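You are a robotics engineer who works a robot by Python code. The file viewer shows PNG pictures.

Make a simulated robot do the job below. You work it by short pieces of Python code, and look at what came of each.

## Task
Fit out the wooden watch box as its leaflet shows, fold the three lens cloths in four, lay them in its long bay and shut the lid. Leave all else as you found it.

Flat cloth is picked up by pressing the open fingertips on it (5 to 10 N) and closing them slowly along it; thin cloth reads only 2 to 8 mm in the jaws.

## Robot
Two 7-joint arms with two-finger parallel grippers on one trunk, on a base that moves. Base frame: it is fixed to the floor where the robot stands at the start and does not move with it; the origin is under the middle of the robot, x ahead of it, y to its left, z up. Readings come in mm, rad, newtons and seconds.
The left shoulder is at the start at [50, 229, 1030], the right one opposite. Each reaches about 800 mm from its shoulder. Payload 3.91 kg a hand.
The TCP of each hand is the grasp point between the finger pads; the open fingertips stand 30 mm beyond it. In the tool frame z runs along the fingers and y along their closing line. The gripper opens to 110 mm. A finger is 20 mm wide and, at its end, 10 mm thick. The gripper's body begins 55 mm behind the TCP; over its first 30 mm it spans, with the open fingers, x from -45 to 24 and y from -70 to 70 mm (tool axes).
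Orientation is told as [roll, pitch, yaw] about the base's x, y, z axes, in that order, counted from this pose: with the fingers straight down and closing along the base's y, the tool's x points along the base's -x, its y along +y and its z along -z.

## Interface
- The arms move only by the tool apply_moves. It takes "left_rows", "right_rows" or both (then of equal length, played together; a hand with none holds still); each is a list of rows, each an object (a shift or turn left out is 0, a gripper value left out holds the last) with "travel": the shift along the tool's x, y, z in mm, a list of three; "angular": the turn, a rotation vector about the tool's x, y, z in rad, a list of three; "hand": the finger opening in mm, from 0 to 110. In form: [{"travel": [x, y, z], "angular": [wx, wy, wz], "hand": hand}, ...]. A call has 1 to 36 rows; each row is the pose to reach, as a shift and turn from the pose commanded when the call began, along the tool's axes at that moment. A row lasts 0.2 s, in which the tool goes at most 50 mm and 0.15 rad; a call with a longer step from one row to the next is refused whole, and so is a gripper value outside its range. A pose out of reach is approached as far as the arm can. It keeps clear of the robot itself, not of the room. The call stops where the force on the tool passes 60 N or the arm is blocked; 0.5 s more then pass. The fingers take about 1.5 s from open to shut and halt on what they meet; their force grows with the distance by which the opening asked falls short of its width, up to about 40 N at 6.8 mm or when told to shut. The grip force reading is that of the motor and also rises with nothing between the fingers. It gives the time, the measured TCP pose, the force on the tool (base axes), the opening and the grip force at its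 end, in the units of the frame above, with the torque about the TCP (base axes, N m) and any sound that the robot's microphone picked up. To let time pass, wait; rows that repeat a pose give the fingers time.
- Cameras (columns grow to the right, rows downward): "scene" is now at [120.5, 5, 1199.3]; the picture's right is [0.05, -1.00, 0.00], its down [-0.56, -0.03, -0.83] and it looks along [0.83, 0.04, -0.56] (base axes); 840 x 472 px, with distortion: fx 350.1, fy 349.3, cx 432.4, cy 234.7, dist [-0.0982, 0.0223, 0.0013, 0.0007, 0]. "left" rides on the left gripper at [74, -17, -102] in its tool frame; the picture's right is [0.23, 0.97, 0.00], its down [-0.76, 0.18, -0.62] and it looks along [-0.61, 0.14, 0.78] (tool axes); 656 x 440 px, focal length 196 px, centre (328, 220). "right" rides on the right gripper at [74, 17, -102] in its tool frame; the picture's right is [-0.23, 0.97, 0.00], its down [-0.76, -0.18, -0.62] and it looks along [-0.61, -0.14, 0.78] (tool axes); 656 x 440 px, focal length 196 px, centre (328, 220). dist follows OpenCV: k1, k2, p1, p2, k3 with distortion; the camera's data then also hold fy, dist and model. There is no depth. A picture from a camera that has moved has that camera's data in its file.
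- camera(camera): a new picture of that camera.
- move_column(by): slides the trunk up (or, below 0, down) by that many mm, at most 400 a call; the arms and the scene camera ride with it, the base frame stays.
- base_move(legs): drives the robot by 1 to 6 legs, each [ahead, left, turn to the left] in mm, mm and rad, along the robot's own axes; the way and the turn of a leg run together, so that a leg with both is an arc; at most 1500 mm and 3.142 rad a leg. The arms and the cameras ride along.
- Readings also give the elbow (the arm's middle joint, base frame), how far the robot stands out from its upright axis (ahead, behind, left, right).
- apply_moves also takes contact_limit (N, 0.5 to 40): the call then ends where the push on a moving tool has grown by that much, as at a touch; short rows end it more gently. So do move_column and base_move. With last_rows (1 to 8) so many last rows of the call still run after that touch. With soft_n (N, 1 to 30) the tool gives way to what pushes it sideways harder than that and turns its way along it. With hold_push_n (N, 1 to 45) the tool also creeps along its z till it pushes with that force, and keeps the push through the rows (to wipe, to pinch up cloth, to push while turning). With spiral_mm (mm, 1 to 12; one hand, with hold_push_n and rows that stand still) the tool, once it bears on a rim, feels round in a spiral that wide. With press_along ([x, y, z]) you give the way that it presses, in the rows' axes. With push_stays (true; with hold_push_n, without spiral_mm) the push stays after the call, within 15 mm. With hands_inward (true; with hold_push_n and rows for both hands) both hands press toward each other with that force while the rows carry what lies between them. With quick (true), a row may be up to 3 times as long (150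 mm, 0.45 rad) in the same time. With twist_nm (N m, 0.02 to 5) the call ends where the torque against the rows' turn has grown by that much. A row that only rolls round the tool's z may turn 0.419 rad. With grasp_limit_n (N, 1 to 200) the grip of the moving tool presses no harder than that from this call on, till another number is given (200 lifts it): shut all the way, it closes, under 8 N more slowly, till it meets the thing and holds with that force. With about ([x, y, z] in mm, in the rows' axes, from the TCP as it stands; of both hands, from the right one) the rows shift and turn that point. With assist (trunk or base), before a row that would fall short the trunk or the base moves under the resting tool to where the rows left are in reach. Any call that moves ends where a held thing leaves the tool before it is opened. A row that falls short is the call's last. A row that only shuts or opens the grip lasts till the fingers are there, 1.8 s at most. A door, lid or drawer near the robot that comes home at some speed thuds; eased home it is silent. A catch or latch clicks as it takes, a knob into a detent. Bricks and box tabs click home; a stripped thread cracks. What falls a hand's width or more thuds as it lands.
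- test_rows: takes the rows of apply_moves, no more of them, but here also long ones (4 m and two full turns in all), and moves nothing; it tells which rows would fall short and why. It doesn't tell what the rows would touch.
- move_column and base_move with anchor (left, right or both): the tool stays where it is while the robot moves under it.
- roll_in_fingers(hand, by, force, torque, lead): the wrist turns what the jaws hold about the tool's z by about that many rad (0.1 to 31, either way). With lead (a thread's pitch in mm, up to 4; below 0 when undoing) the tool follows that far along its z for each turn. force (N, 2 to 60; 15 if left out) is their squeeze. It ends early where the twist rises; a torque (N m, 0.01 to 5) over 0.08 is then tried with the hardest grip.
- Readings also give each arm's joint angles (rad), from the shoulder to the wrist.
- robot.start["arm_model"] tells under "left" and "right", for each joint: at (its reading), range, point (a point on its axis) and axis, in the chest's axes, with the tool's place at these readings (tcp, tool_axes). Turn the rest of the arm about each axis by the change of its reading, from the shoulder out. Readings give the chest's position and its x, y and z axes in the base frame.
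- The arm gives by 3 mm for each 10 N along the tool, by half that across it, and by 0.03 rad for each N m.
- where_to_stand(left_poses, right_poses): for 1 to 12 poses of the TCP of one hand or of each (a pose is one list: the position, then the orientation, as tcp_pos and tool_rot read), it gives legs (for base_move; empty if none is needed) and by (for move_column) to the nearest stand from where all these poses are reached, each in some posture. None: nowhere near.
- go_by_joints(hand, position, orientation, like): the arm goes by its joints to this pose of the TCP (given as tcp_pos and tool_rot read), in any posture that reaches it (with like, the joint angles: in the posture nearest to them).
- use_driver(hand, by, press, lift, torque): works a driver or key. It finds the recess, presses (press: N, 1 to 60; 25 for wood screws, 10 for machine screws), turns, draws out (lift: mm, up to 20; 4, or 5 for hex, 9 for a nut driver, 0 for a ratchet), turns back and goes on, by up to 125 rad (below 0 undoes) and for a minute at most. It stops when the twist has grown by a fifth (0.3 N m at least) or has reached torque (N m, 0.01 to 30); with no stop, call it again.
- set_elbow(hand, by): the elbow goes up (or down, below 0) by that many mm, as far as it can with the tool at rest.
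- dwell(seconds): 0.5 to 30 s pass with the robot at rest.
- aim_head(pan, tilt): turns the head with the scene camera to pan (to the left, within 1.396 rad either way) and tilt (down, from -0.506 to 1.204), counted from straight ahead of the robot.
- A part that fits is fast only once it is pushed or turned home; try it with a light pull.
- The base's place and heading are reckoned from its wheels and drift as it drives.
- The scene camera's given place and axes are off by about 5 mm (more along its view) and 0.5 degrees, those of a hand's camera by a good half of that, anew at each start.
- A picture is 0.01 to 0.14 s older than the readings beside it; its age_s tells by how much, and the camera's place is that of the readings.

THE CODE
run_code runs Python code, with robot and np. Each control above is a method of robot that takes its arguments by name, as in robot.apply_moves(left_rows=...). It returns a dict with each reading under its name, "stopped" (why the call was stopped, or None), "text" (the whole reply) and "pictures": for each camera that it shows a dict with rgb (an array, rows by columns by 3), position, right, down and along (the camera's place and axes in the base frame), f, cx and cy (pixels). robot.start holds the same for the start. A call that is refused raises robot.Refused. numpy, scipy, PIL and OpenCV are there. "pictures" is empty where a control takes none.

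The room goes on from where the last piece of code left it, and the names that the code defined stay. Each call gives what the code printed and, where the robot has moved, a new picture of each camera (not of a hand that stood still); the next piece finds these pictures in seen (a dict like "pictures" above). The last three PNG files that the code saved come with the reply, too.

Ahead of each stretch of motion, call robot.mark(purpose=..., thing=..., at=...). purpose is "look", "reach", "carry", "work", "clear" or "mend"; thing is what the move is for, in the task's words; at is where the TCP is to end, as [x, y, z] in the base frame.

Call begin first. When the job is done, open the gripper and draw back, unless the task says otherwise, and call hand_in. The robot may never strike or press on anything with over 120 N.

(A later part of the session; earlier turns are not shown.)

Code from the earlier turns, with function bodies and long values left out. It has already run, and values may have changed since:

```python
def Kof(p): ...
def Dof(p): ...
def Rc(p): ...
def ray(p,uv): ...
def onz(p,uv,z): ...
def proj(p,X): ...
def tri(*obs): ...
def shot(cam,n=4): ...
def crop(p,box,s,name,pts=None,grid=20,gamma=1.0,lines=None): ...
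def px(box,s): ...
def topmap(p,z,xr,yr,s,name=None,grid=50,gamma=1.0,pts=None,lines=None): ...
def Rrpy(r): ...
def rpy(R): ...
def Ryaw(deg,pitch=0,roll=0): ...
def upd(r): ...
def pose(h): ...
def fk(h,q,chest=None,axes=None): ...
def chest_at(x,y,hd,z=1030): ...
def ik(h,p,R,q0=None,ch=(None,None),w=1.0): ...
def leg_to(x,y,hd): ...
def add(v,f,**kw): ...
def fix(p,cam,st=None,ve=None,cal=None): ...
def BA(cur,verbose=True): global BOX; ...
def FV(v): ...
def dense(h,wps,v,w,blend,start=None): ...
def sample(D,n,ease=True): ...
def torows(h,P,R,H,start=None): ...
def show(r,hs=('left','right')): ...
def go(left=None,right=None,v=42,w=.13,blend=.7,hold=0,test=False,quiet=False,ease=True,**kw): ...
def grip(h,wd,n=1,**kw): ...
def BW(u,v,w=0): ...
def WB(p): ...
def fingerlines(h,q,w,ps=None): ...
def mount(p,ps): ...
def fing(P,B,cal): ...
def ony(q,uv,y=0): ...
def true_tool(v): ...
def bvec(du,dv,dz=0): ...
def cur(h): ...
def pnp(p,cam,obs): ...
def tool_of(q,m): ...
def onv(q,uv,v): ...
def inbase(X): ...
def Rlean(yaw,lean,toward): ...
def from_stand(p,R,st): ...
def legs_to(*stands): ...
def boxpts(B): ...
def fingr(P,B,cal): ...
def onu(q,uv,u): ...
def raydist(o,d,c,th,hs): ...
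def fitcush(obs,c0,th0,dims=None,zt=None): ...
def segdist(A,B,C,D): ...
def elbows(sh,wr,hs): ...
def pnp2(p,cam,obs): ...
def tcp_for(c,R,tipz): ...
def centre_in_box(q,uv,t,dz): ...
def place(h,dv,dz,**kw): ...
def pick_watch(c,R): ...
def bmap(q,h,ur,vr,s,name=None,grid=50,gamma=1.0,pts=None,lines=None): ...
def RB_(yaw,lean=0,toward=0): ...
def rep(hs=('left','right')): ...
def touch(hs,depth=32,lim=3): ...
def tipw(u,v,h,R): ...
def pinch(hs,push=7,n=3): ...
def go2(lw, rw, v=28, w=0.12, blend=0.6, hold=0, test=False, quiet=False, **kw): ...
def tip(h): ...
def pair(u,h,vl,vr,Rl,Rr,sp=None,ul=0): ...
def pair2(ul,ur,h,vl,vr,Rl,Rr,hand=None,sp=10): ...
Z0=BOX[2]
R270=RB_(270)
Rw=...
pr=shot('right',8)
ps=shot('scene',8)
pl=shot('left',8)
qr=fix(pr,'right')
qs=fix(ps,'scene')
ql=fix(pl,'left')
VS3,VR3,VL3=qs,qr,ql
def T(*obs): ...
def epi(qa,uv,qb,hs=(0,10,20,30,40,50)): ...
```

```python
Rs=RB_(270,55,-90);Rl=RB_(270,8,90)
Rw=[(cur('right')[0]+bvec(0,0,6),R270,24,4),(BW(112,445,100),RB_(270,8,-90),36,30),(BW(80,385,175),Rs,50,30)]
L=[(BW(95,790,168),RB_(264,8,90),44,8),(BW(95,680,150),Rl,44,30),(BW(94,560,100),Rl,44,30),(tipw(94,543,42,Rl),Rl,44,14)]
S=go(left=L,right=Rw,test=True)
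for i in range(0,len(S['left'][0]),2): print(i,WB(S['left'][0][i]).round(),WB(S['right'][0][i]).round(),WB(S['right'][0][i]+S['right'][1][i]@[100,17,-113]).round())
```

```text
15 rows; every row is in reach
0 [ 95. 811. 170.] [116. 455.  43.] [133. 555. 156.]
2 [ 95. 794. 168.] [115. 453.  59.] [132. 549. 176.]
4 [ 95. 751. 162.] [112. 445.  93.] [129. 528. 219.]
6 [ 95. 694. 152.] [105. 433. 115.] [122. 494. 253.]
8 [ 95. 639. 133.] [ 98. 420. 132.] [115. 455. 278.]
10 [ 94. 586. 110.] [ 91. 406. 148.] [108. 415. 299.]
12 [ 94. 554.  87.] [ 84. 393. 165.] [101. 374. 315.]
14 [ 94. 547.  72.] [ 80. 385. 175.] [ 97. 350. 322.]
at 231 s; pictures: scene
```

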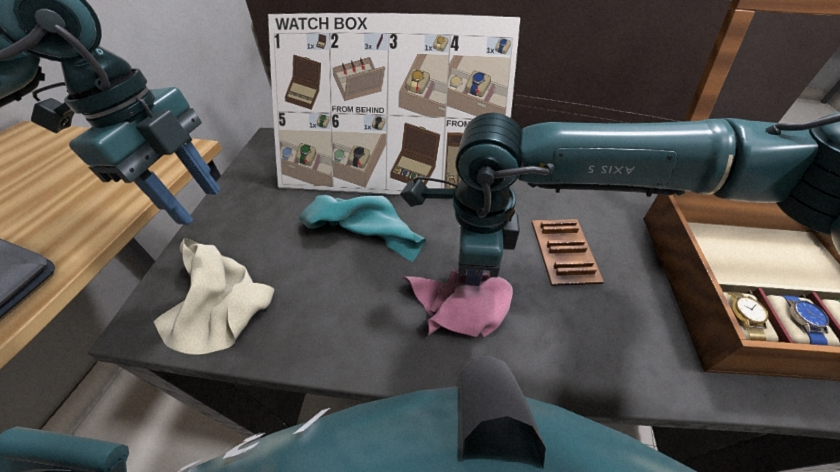

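```python
robot.mark(purpose='mend',thing='pink lens cloth',at=[float(x) for x in BW(94,545,33)])
r=go(left=L,right=Rw);rep()
pr=shot('right',6);ps=shot('scene',6);pl=shot('left',6);qr=fix(pr,'right');qs=fix(ps,'scene');ql=fix(pl,'left')
crop(ps,(370,240,535,355),10,'s.png',gamma=.8,grid=10);crop(pl,(200,60,656,280),3.6,'l.png',gamma=.7)
bmap(ql,8,(20,170),(470,620),7,'m.png',gamma=.7,grid=10)
```

```text
t 234.7 stopped: None
  left [686.5, 447.2, 819.1] [ -0.5  -8.  -97.8] F [0.3, -0.1, -0.2] T [0.01, 0.06, 0.0] w 44.2 g 0.0 q [ 1.41  0.61 -1.46  2.   -1.65  1.5   2.96] el [657.2, 770.9, 988.9]
  right [648.8, 288.4, 920.5] [  0.   55.3 -98.4] F [-0.6, -1.2, 0.2] T [0.02, -0.06, -0.01] w 49.9 g 0.0 q [ 1.3   1.08 -1.27  2.17 -1.09  0.87 -0.68] el [429.1, -91.0, 993.0]
   ["left joints allow a turn about the tool's z of: [5.934, 0.0]", "right joints allow a turn about the tool's z of: [4.538, -2.443]", 'stops so far: 1']
left box [ 94.5 547.2  70.2] yaw 270.2 w 44.2 F [0.3, -0.1, -0.2] el [ 20. 864. 240.]
right box [ 79.4 384.7 171.6] yaw 269.7 w 49.9 F [-0.6, -1.2, 0.2] el [-85. -22. 244.]
at 235 s; pictures: scene, right, left, s.png, l.png, m.png
```

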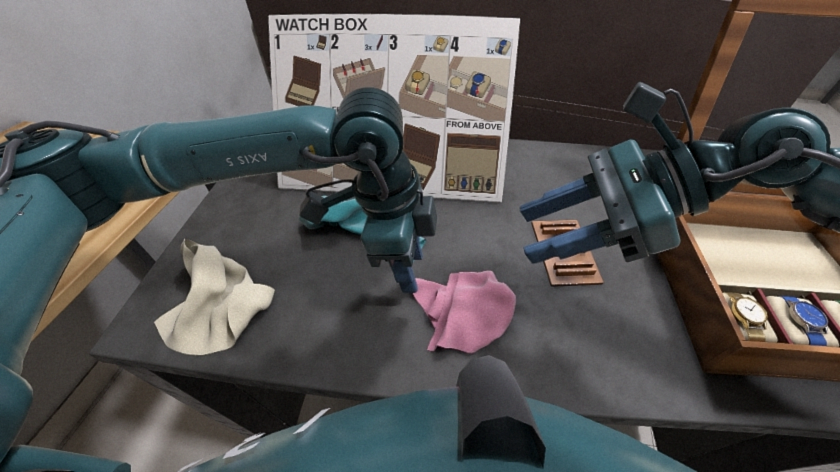

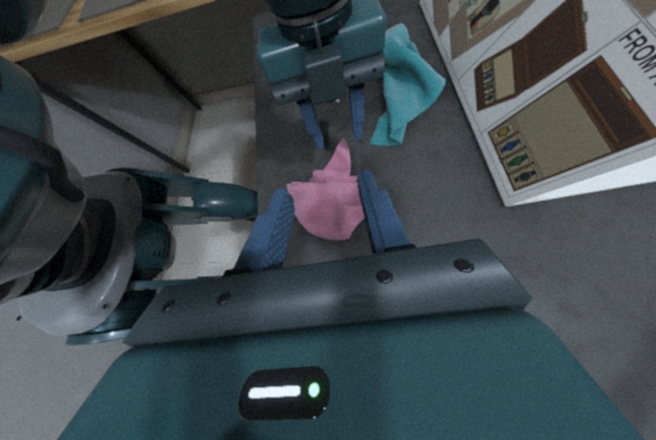

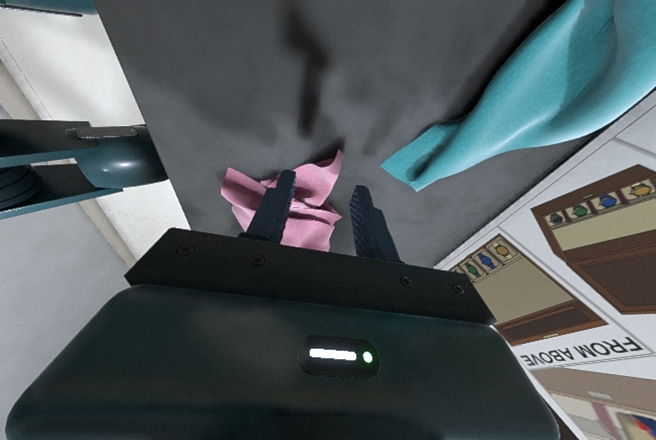

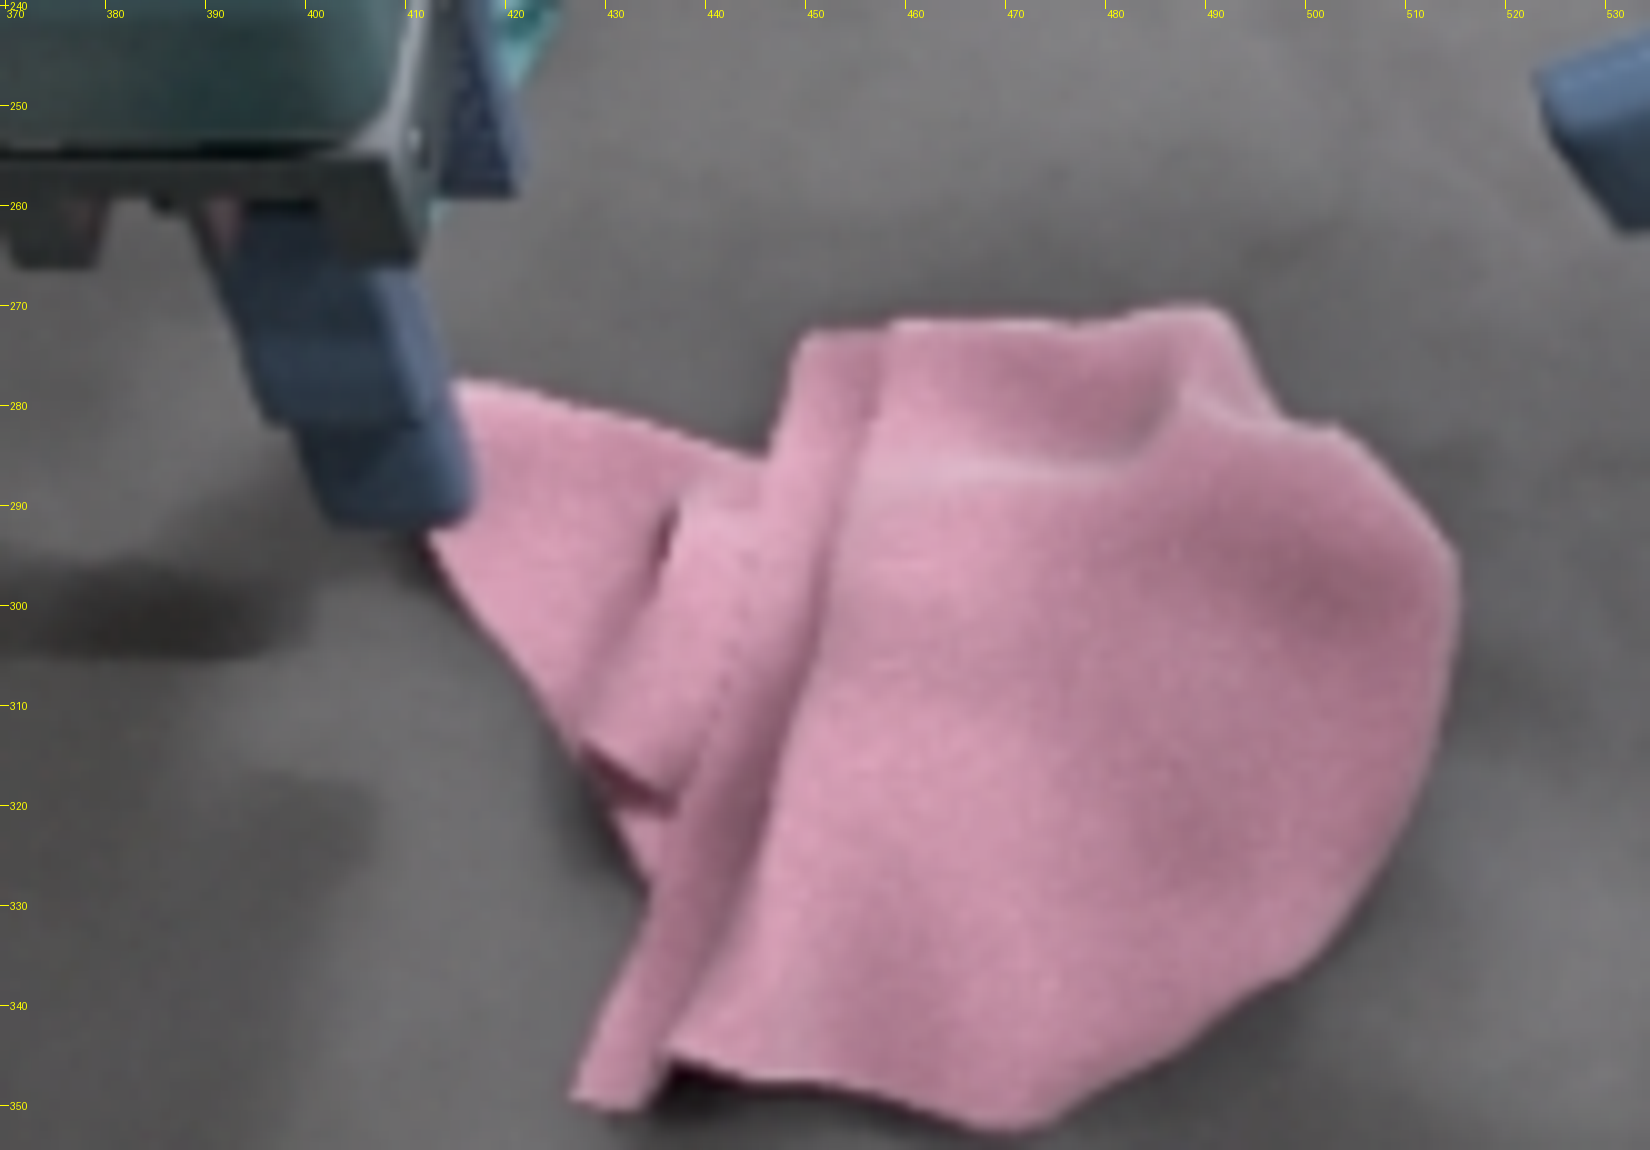

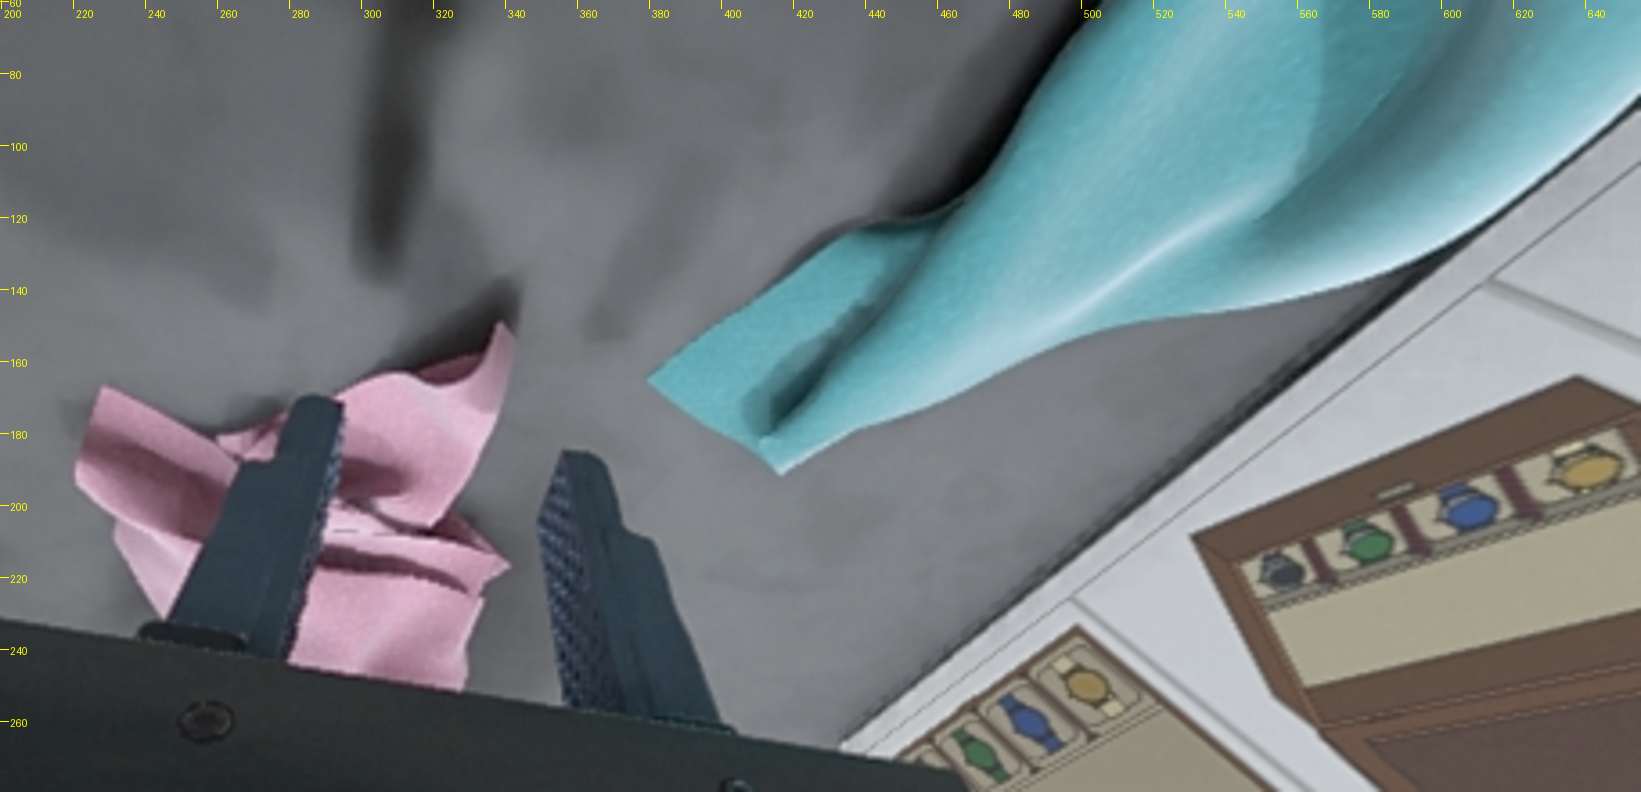

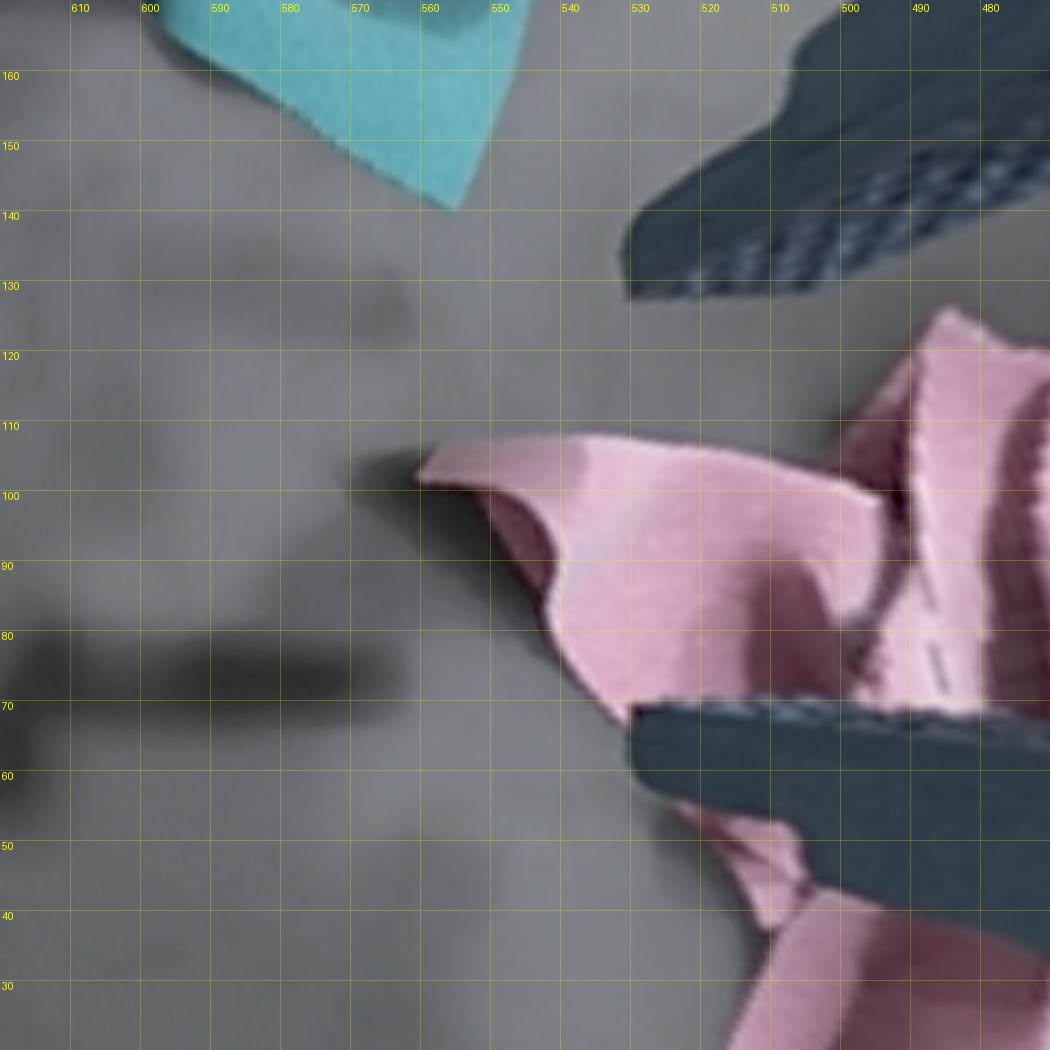

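```python
VS4,VR4,VL4=qs,qr,ql
print(T((ql,(338.5,149)),(qr,(343,138.5))),T((ql,(338.5,149)),(VS3,(399.3,277))))
r=go(left=[(tipw(96,552,16,Rl),Rl,40,14),(tipw(97,552,4.5,Rl),Rl,38,6)],contact_limit=None) if False else go(left=[(tipw(96,551,16,Rl),Rl,40,14),(tipw(97,551,4.8,Rl),Rl,38,6)])
r=grip('left',0);rep(['left'])
pl=shot('left',6);crop(pl,(230,90,430,260),7,'l.png',gamma=.7)
```

```text
(array([101.4, 563.9,  15.4]), array([0.5, 0.5])) (array([100.9, 563.2,  13.8]), array([0.2, 0.2]))
t 236.4 stopped: None
  left [690.5, 455.3, 782.1] [ -0.6  -7.9 -97.8] F [0.3, -0.2, 0.0] T [0.03, 0.04, 0.0] w 37.8 g 0.0 q [ 1.34  0.64 -1.51  1.99 -1.73  1.45  2.92] el [651.0, 778.1, 971.9]
   ["left joints allow a turn about the tool's z of: [5.934, 0.0]", 'stops so far: 1']
t 237.4 stopped: None
  left [690.5, 455.2, 782.1] [ -0.6  -7.9 -97.8] F [0.2, -0.1, 0.1] T [0.01, 0.03, 0.0] w 1.8 g 39.6 q [ 1.34  0.64 -1.51  1.99 -1.73  1.45  2.92] el [651.0, 778.1, 971.9]
   ["left joints allow a turn about the tool's z of: [5.934, 0.0]", 'stops so far: 1']
left box [ 97.3 555.7  33.2] yaw 270.2 w 1.8 F [0.2, -0.1, 0.1] el [ 13. 870. 223.]
at 237 s; pictures: scene, left, l.png
```

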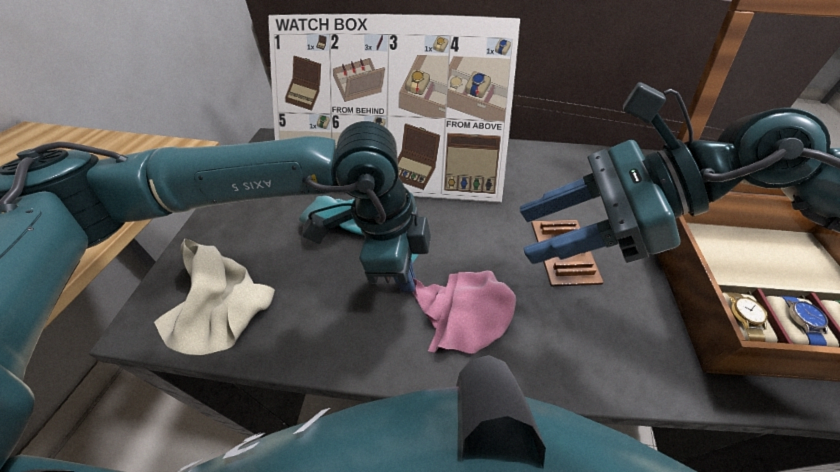

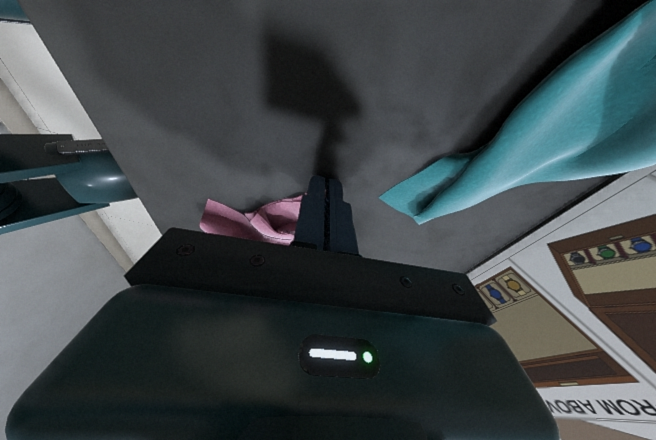

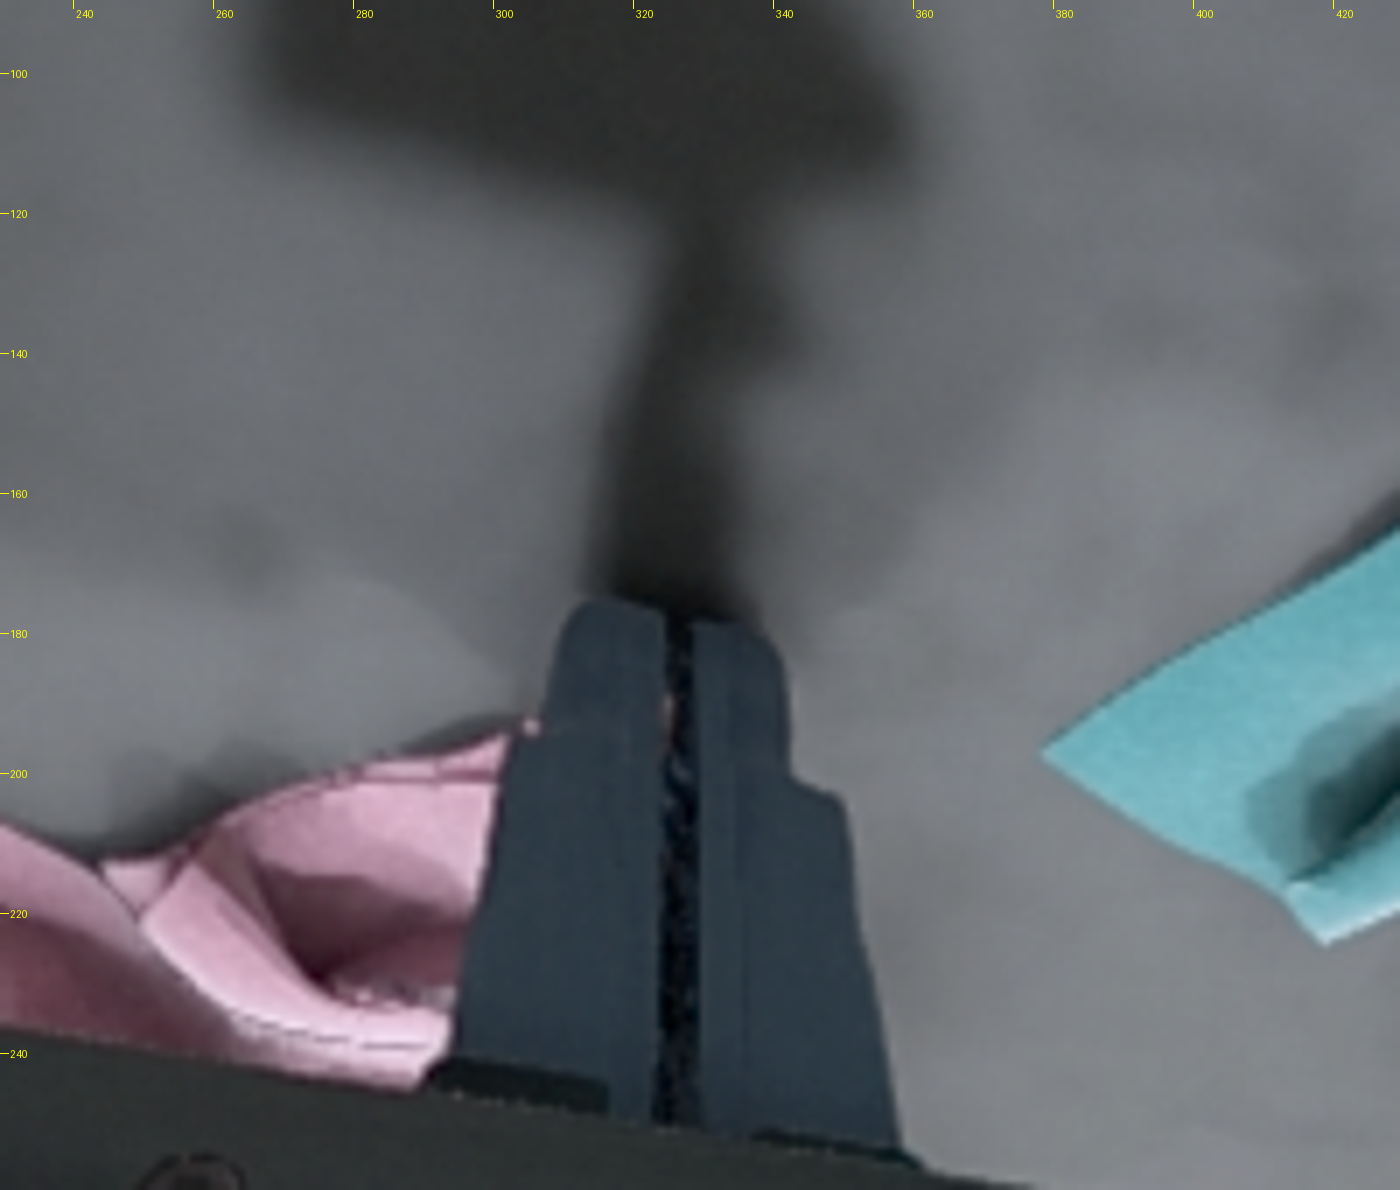

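```python
Rl=RB_(272,15,90)
L=[(BW(92,556,90),RB_(271,9,90),0,20),(BW(72,570,250),RB_(272,12,90),0,40),(BW(62,585,395),Rl,0,40)]
S=go(left=L,test=True)
r=go(left=L,hold=2);rep(['left'])
pr=shot('right',6);ps=shot('scene',6);pl=shot('left',6);qr=fix(pr,'right');qs=fix(ps,'scene');ql=fix(pl,'left')
crop(ps,(240,20,500,360),4,'s.png',gamma=.8,grid=20);crop(pr,(200,0,480,260),5,'r.png',gamma=.6)
```

```text
12 rows; every row is in reach
t 240.3 stopped: None
  left [661.9, 488.3, 1143.5] [ -0.9 -14.7 -96. ] F [-0.1, 0.1, 0.1] T [0.0, -0.01, 0.0] w 1.8 g 39.9 q [ 2.35  0.67 -1.58  1.69 -0.76  1.7   2.79] el [579.9, 797.2, 1208.1]
   ["left joints allow a turn about the tool's z of: [5.934, -0.698]", 'stops so far: 1']
left box [ 64.4 584.5 394.6] yaw 272.0 w 1.8 F [-0.1, 0.1, 0.1] el [-60. 879. 459.]
at 242 s; pictures: scene, left, s.png, r.png
```

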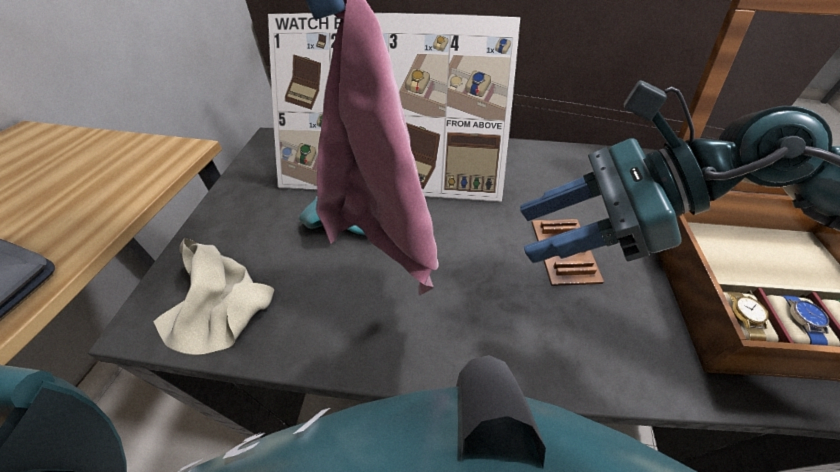

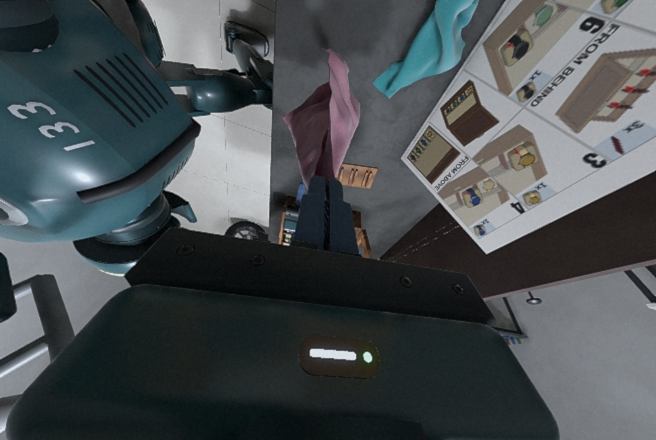

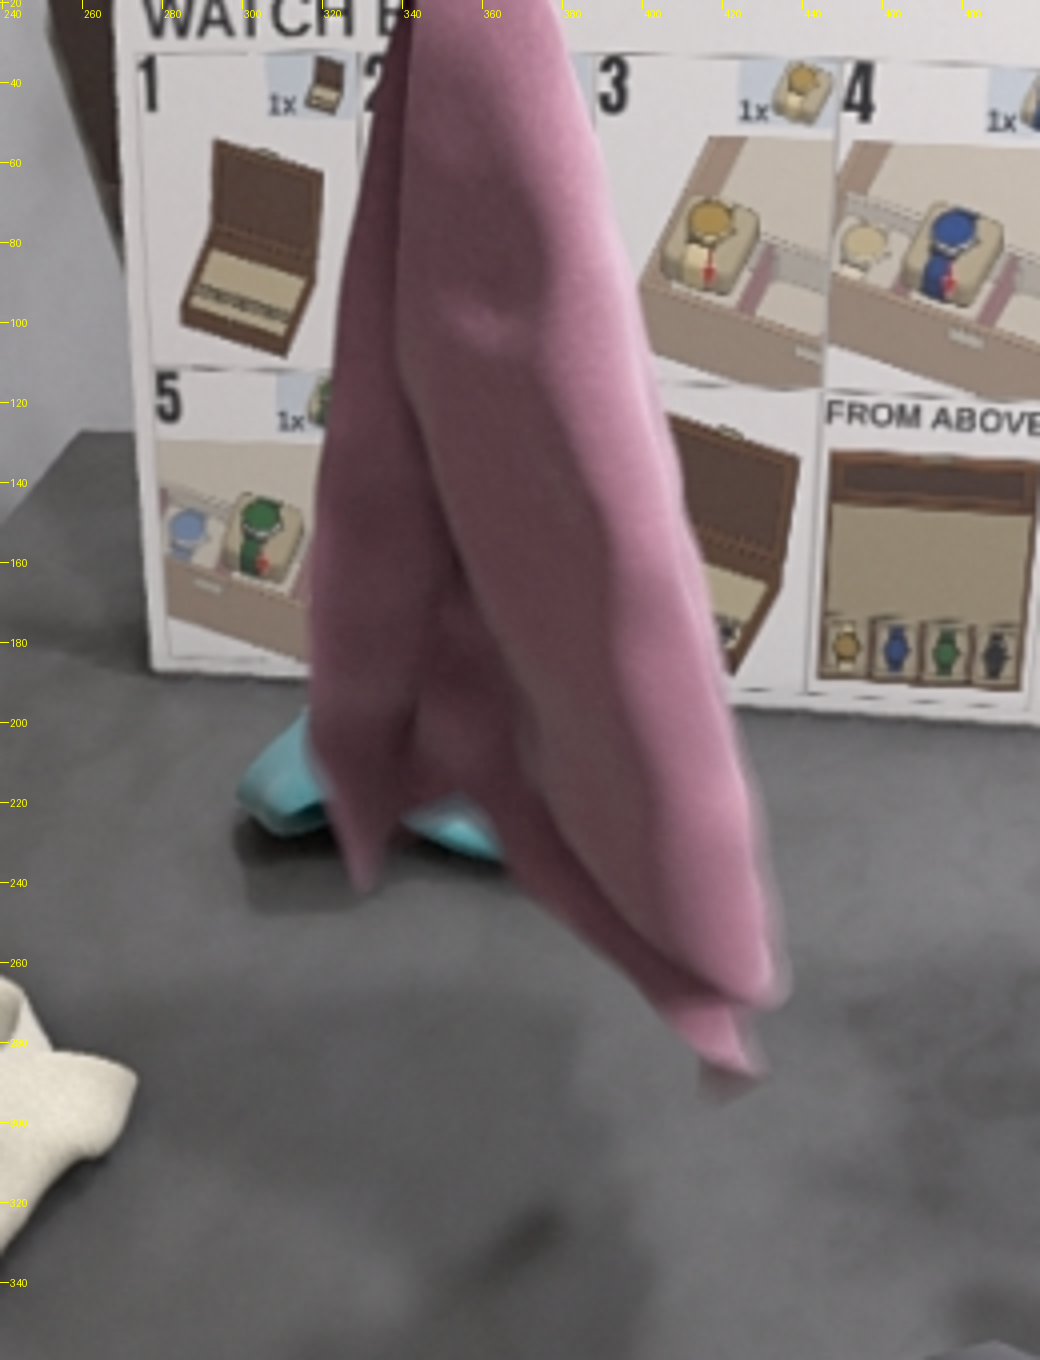

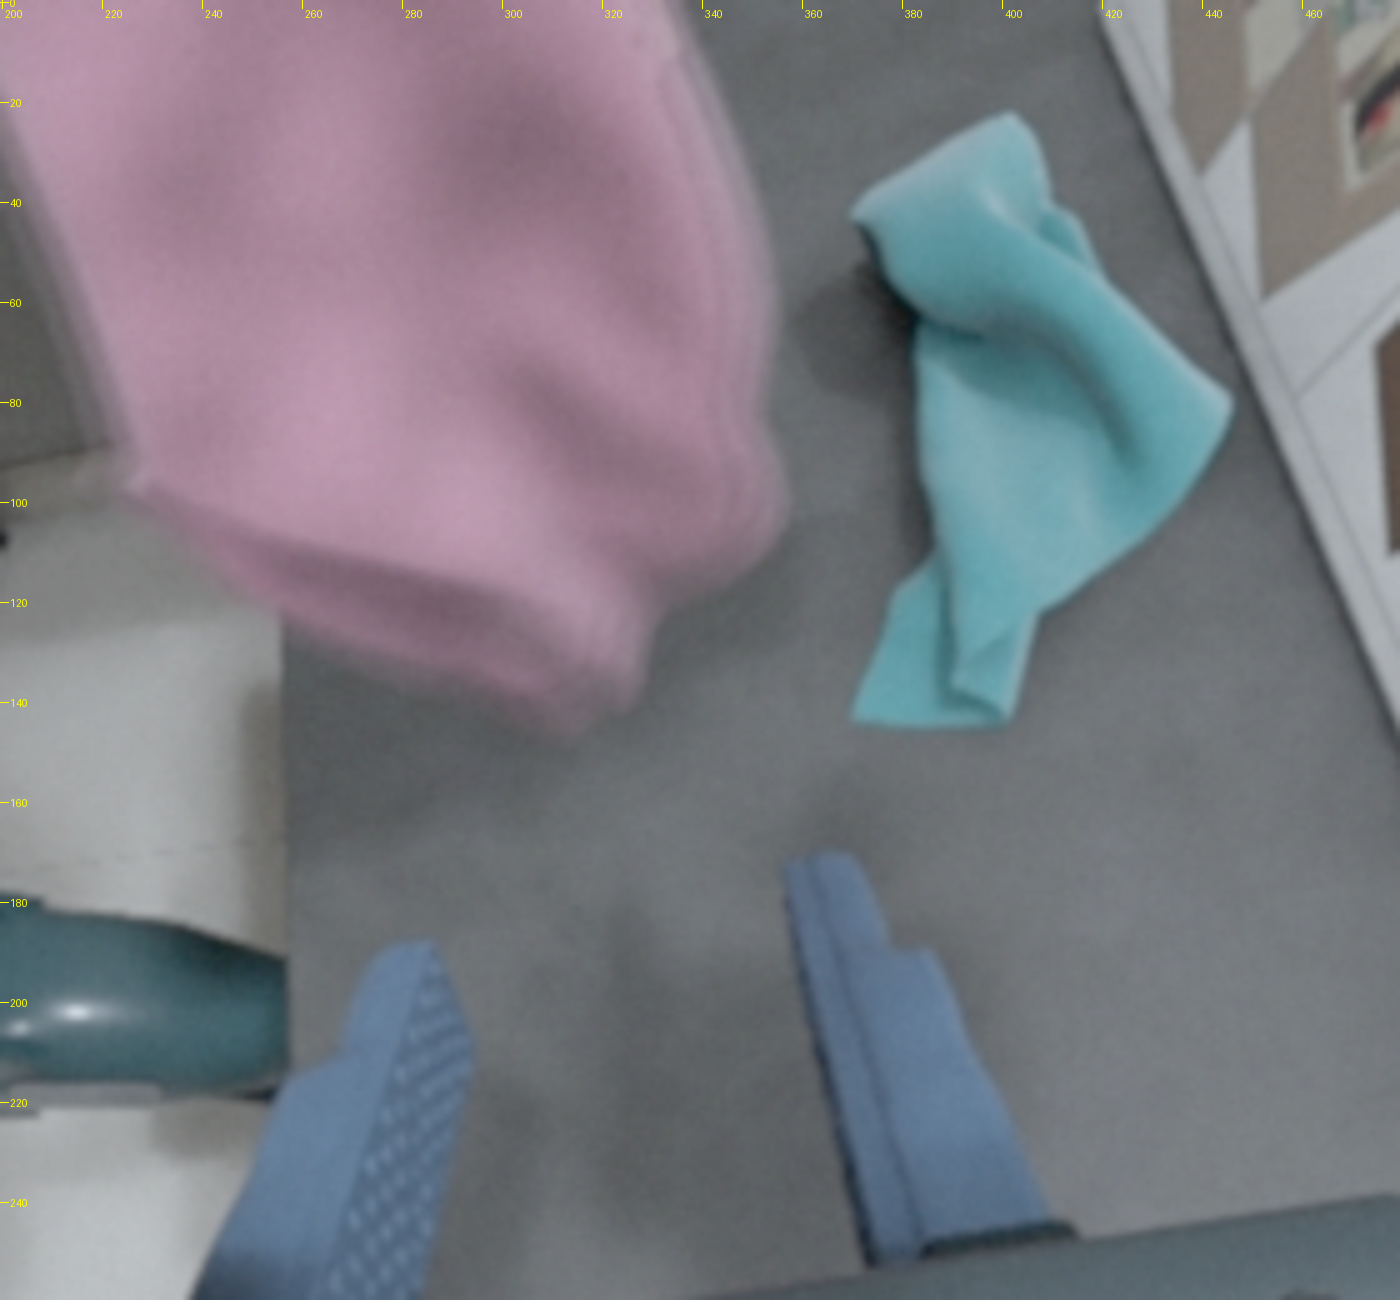

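```python
pr=shot('right',2);ps=shot('scene',2);pl=shot('left',2);qr=fix(pr,'right');qs=fix(ps,'scene');ql=fix(pl,'left')
crop(ps,(290,0,470,310),5,'s.png',gamma=.55,grid=20);crop(pr,(130,0,400,180),5,'r.png',gamma=.7);crop(pl,(260,30,390,200),8,'l.png',gamma=.6,grid=10)
```

```text
at 242 s; pictures: s.png, r.png, l.png
```

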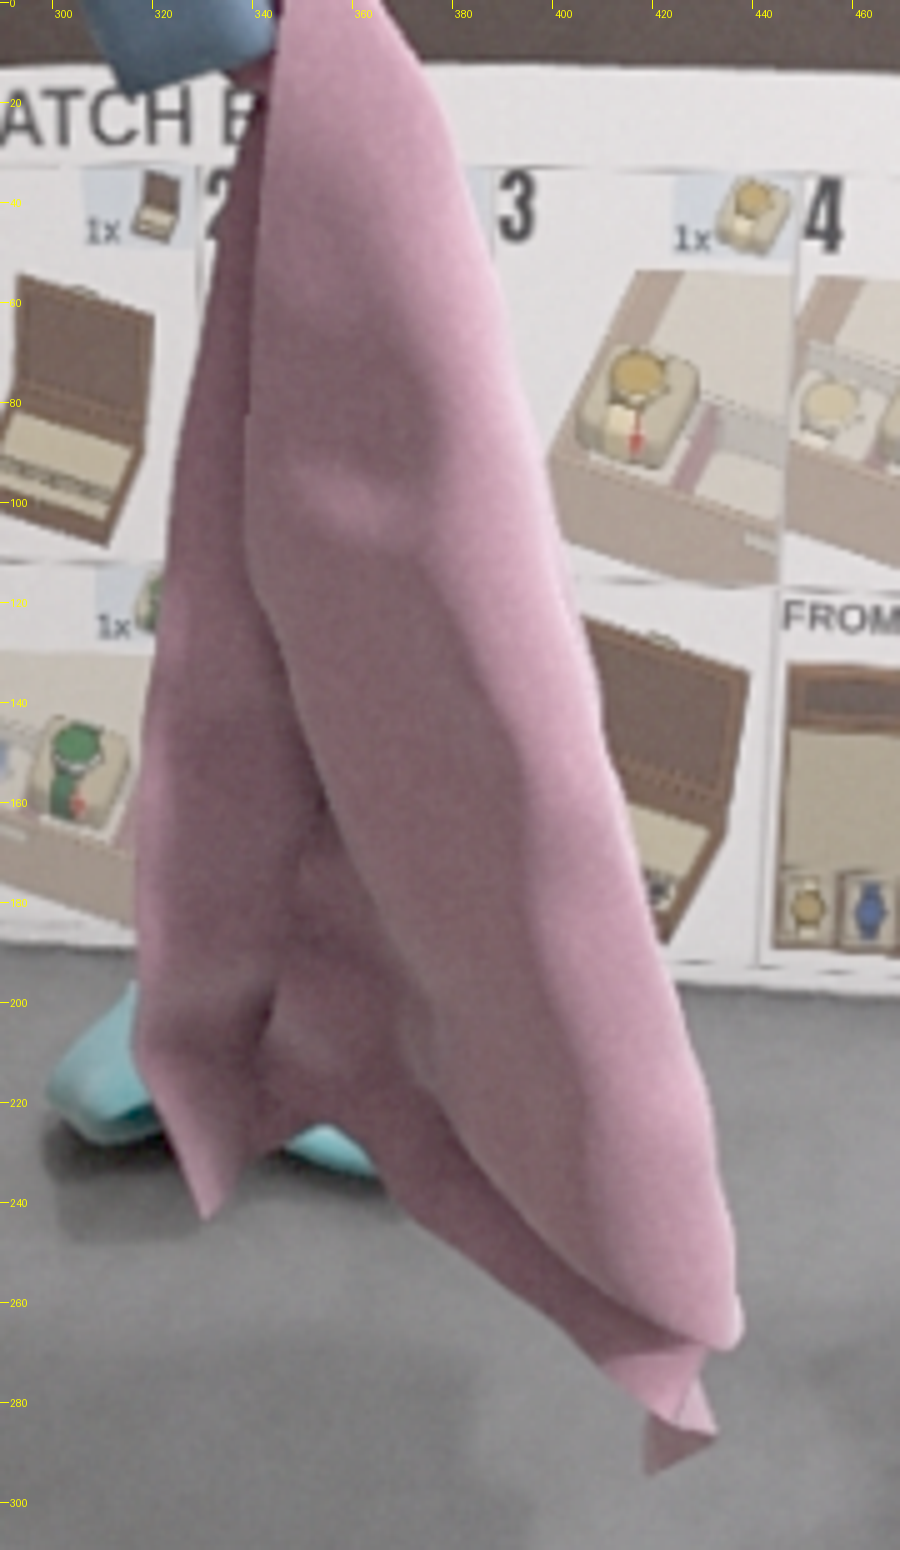

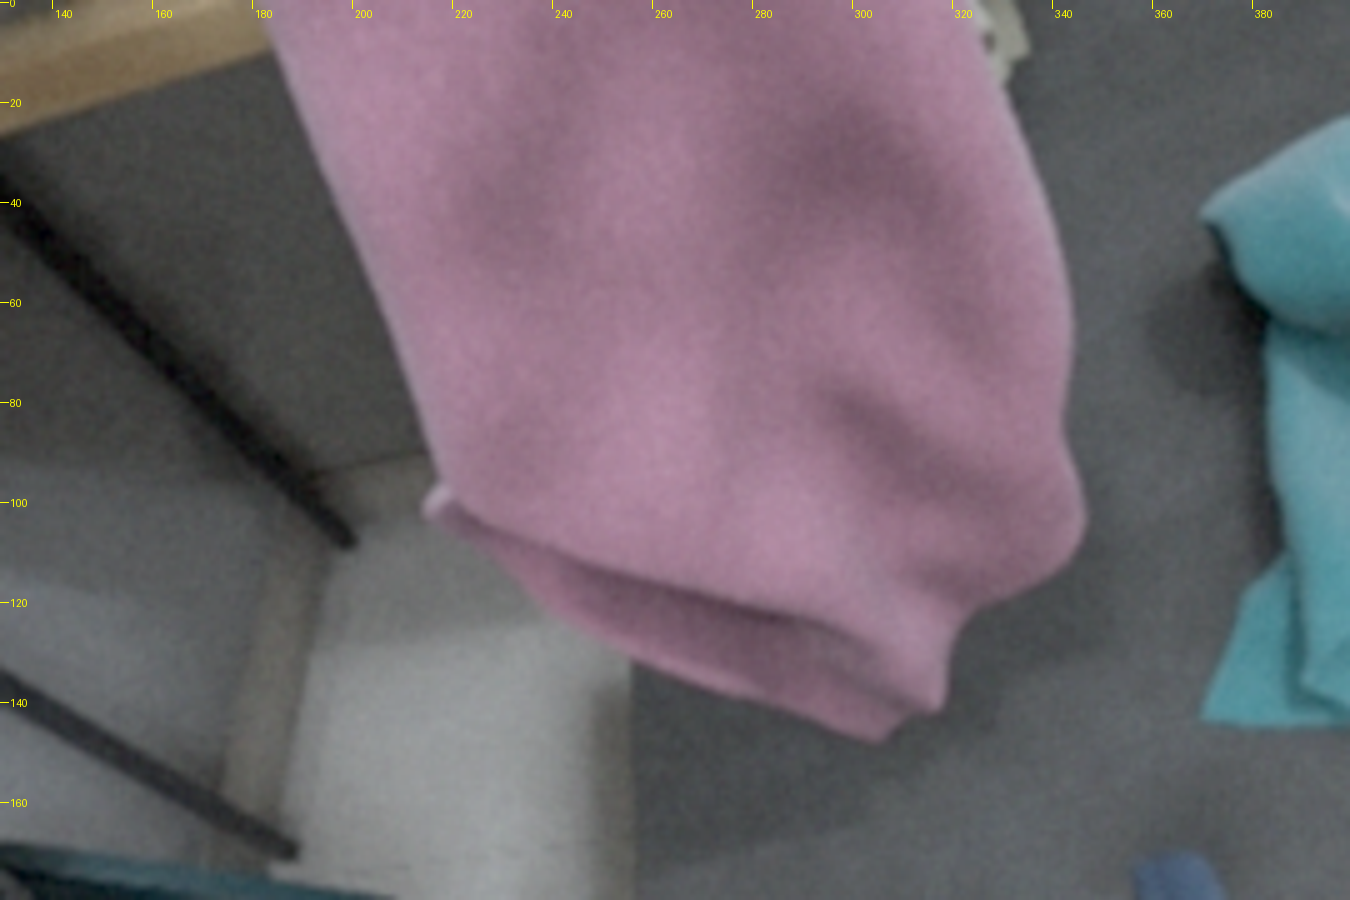

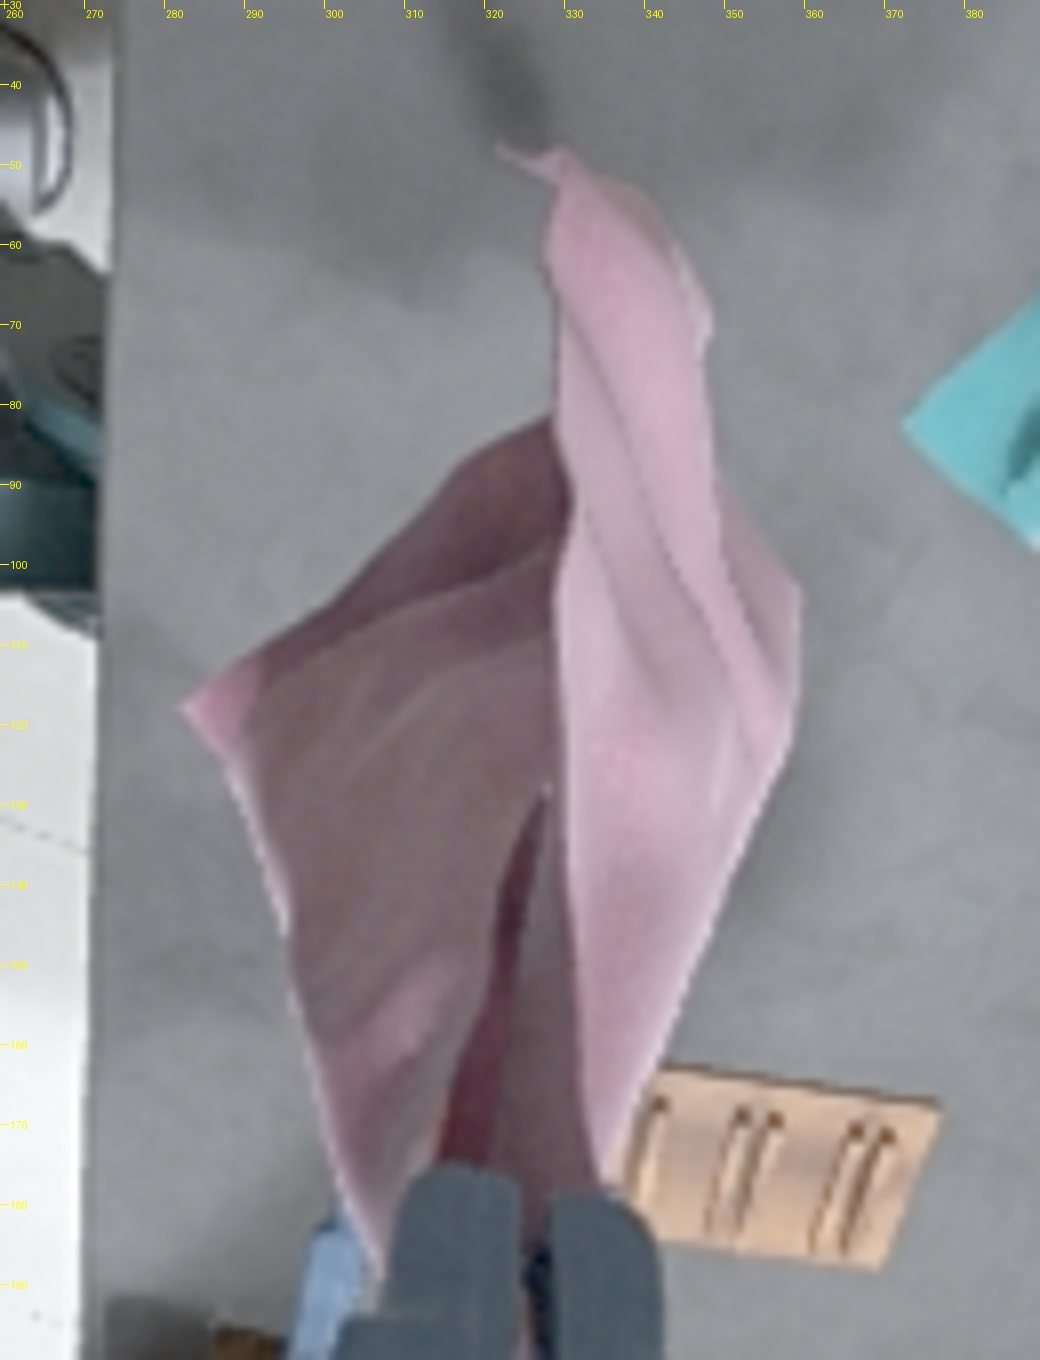

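```python
G=tip('left');print('grip',G.round(1))
for n,obs in [('side1',[(qs,(331,243.5)),(ql,(321.5,47.5))]),('side2',[(qs,(437,268)),(ql,(282,118)),(qr,(215,101))]),('side2 s-l',[(qs,(437,268)),(ql,(282,118))]),('bottom',[(qs,(419,294.5)),(qr,(305,147))]),('bottom2',[(qs,(432.5,286.5)),(qr,(317,141))])]:
    X,e=T(*obs);print(n,X,e,np.linalg.norm(X-G).round())
```

```text
grip [ 64.2 576.9 365.6]
side1 [ 35.4 611.8 159.5] [0.7 0.7] 211.0
side2 [ -0.6 507.5 171.4] [8.3 8.3 0.9] 216.0
side2 s-l [ -0.1 507.8 171.3] [8.3 8.3] 216.0
bottom [ 46.7 527.4  60.3] [1.4 1.4] 310.0
bottom2 [ 61.5 516.8  69.2] [9.3 9.3] 302.0
at 242 s; pictures: none, as the robot has not moved
```

```python
VS5,VR5,VL5=qs,qr,ql
Rl=RB_(8,10,90);Rs=RB_(275,68,-85)
L=[(tipw(100,590,362,Rl),Rl,0,6)]
Rw=[(tipw(76,455,168,Rs),Rs,50,6)]
S=go(left=L,right=Rw,w=.1,test=True)
r=go(left=L,right=Rw,w=.1,hold=3);rep()
pr=shot('right',2);ps=shot('scene',2);pl=shot('left',2);qr=fix(pr,'right');qs=fix(ps,'scene');ql=fix(pl,'left')
crop(ps,(290,0,520,310),4.5,'s.png',gamma=.55,grid=20);crop(pr,(200,0,500,260),4.5,'r.png',gamma=.7);crop(pl,(230,30,430,220),6,'l.png',gamma=.6,grid=10)
```

```text
19 rows; left hand would fall short: row 10, 11, 12, 13, 14, 15, 16, 17, 18, 19 (row 10: joint 1, 3, 7 at its end (1 is at the shoulder); short by 1.0 mm and 0.07 rad; another posture of the arm reaches the last pose; with assist the robot looks for a place from which the rows are in reach)
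t 244.6 stopped: None
  left [682.3, 491.1, 1140.9] [ -9.1  -8.6 -47.8] F [-0.2, 0.3, 0.7] T [-0.03, -0.04, -0.02] w 1.8 g 39.9 q [ 2.96  0.33 -2.54  1.64 -0.2   1.41  3.01] el [457.1, 728.0, 1316.9]
  right [651.2, 311.1, 922.8] [ -0.3  62.1 -95.8] F [-0.5, -1.3, 0.2] T [0.0, -0.06, -0.02] w 49.9 g 0.1 q [ 1.24  1.03 -1.24  2.14 -1.01  0.81 -0.79] el [441.0, -83.0, 976.9]
   ['left hand out of reach, approached as far as the arm can: row 10 (row 10: joint 1, 3, 7 at its end (1 is at the shoulder); short by 1.0 mm and 0.07 rad)', "left joints allow a turn about the tool's z of: [6.283, 0.0]", "right joints allow a turn about the tool's z of: [4.887, -2.269]", 'stops so far: 1']
left box [ 84.2 590.1 392. ] yaw 320.3 w 1.8 F [-0.2, 0.3, 0.7] el [-172.  793.  568.]
right box [ 78.6 407.5 173.9] yaw 272.3 w 49.9 F [-0.5, -1.3, 0.2] el [-74. -12. 228.]
at 245 s; pictures: scene, right, left, s.png, r.png, l.png
```

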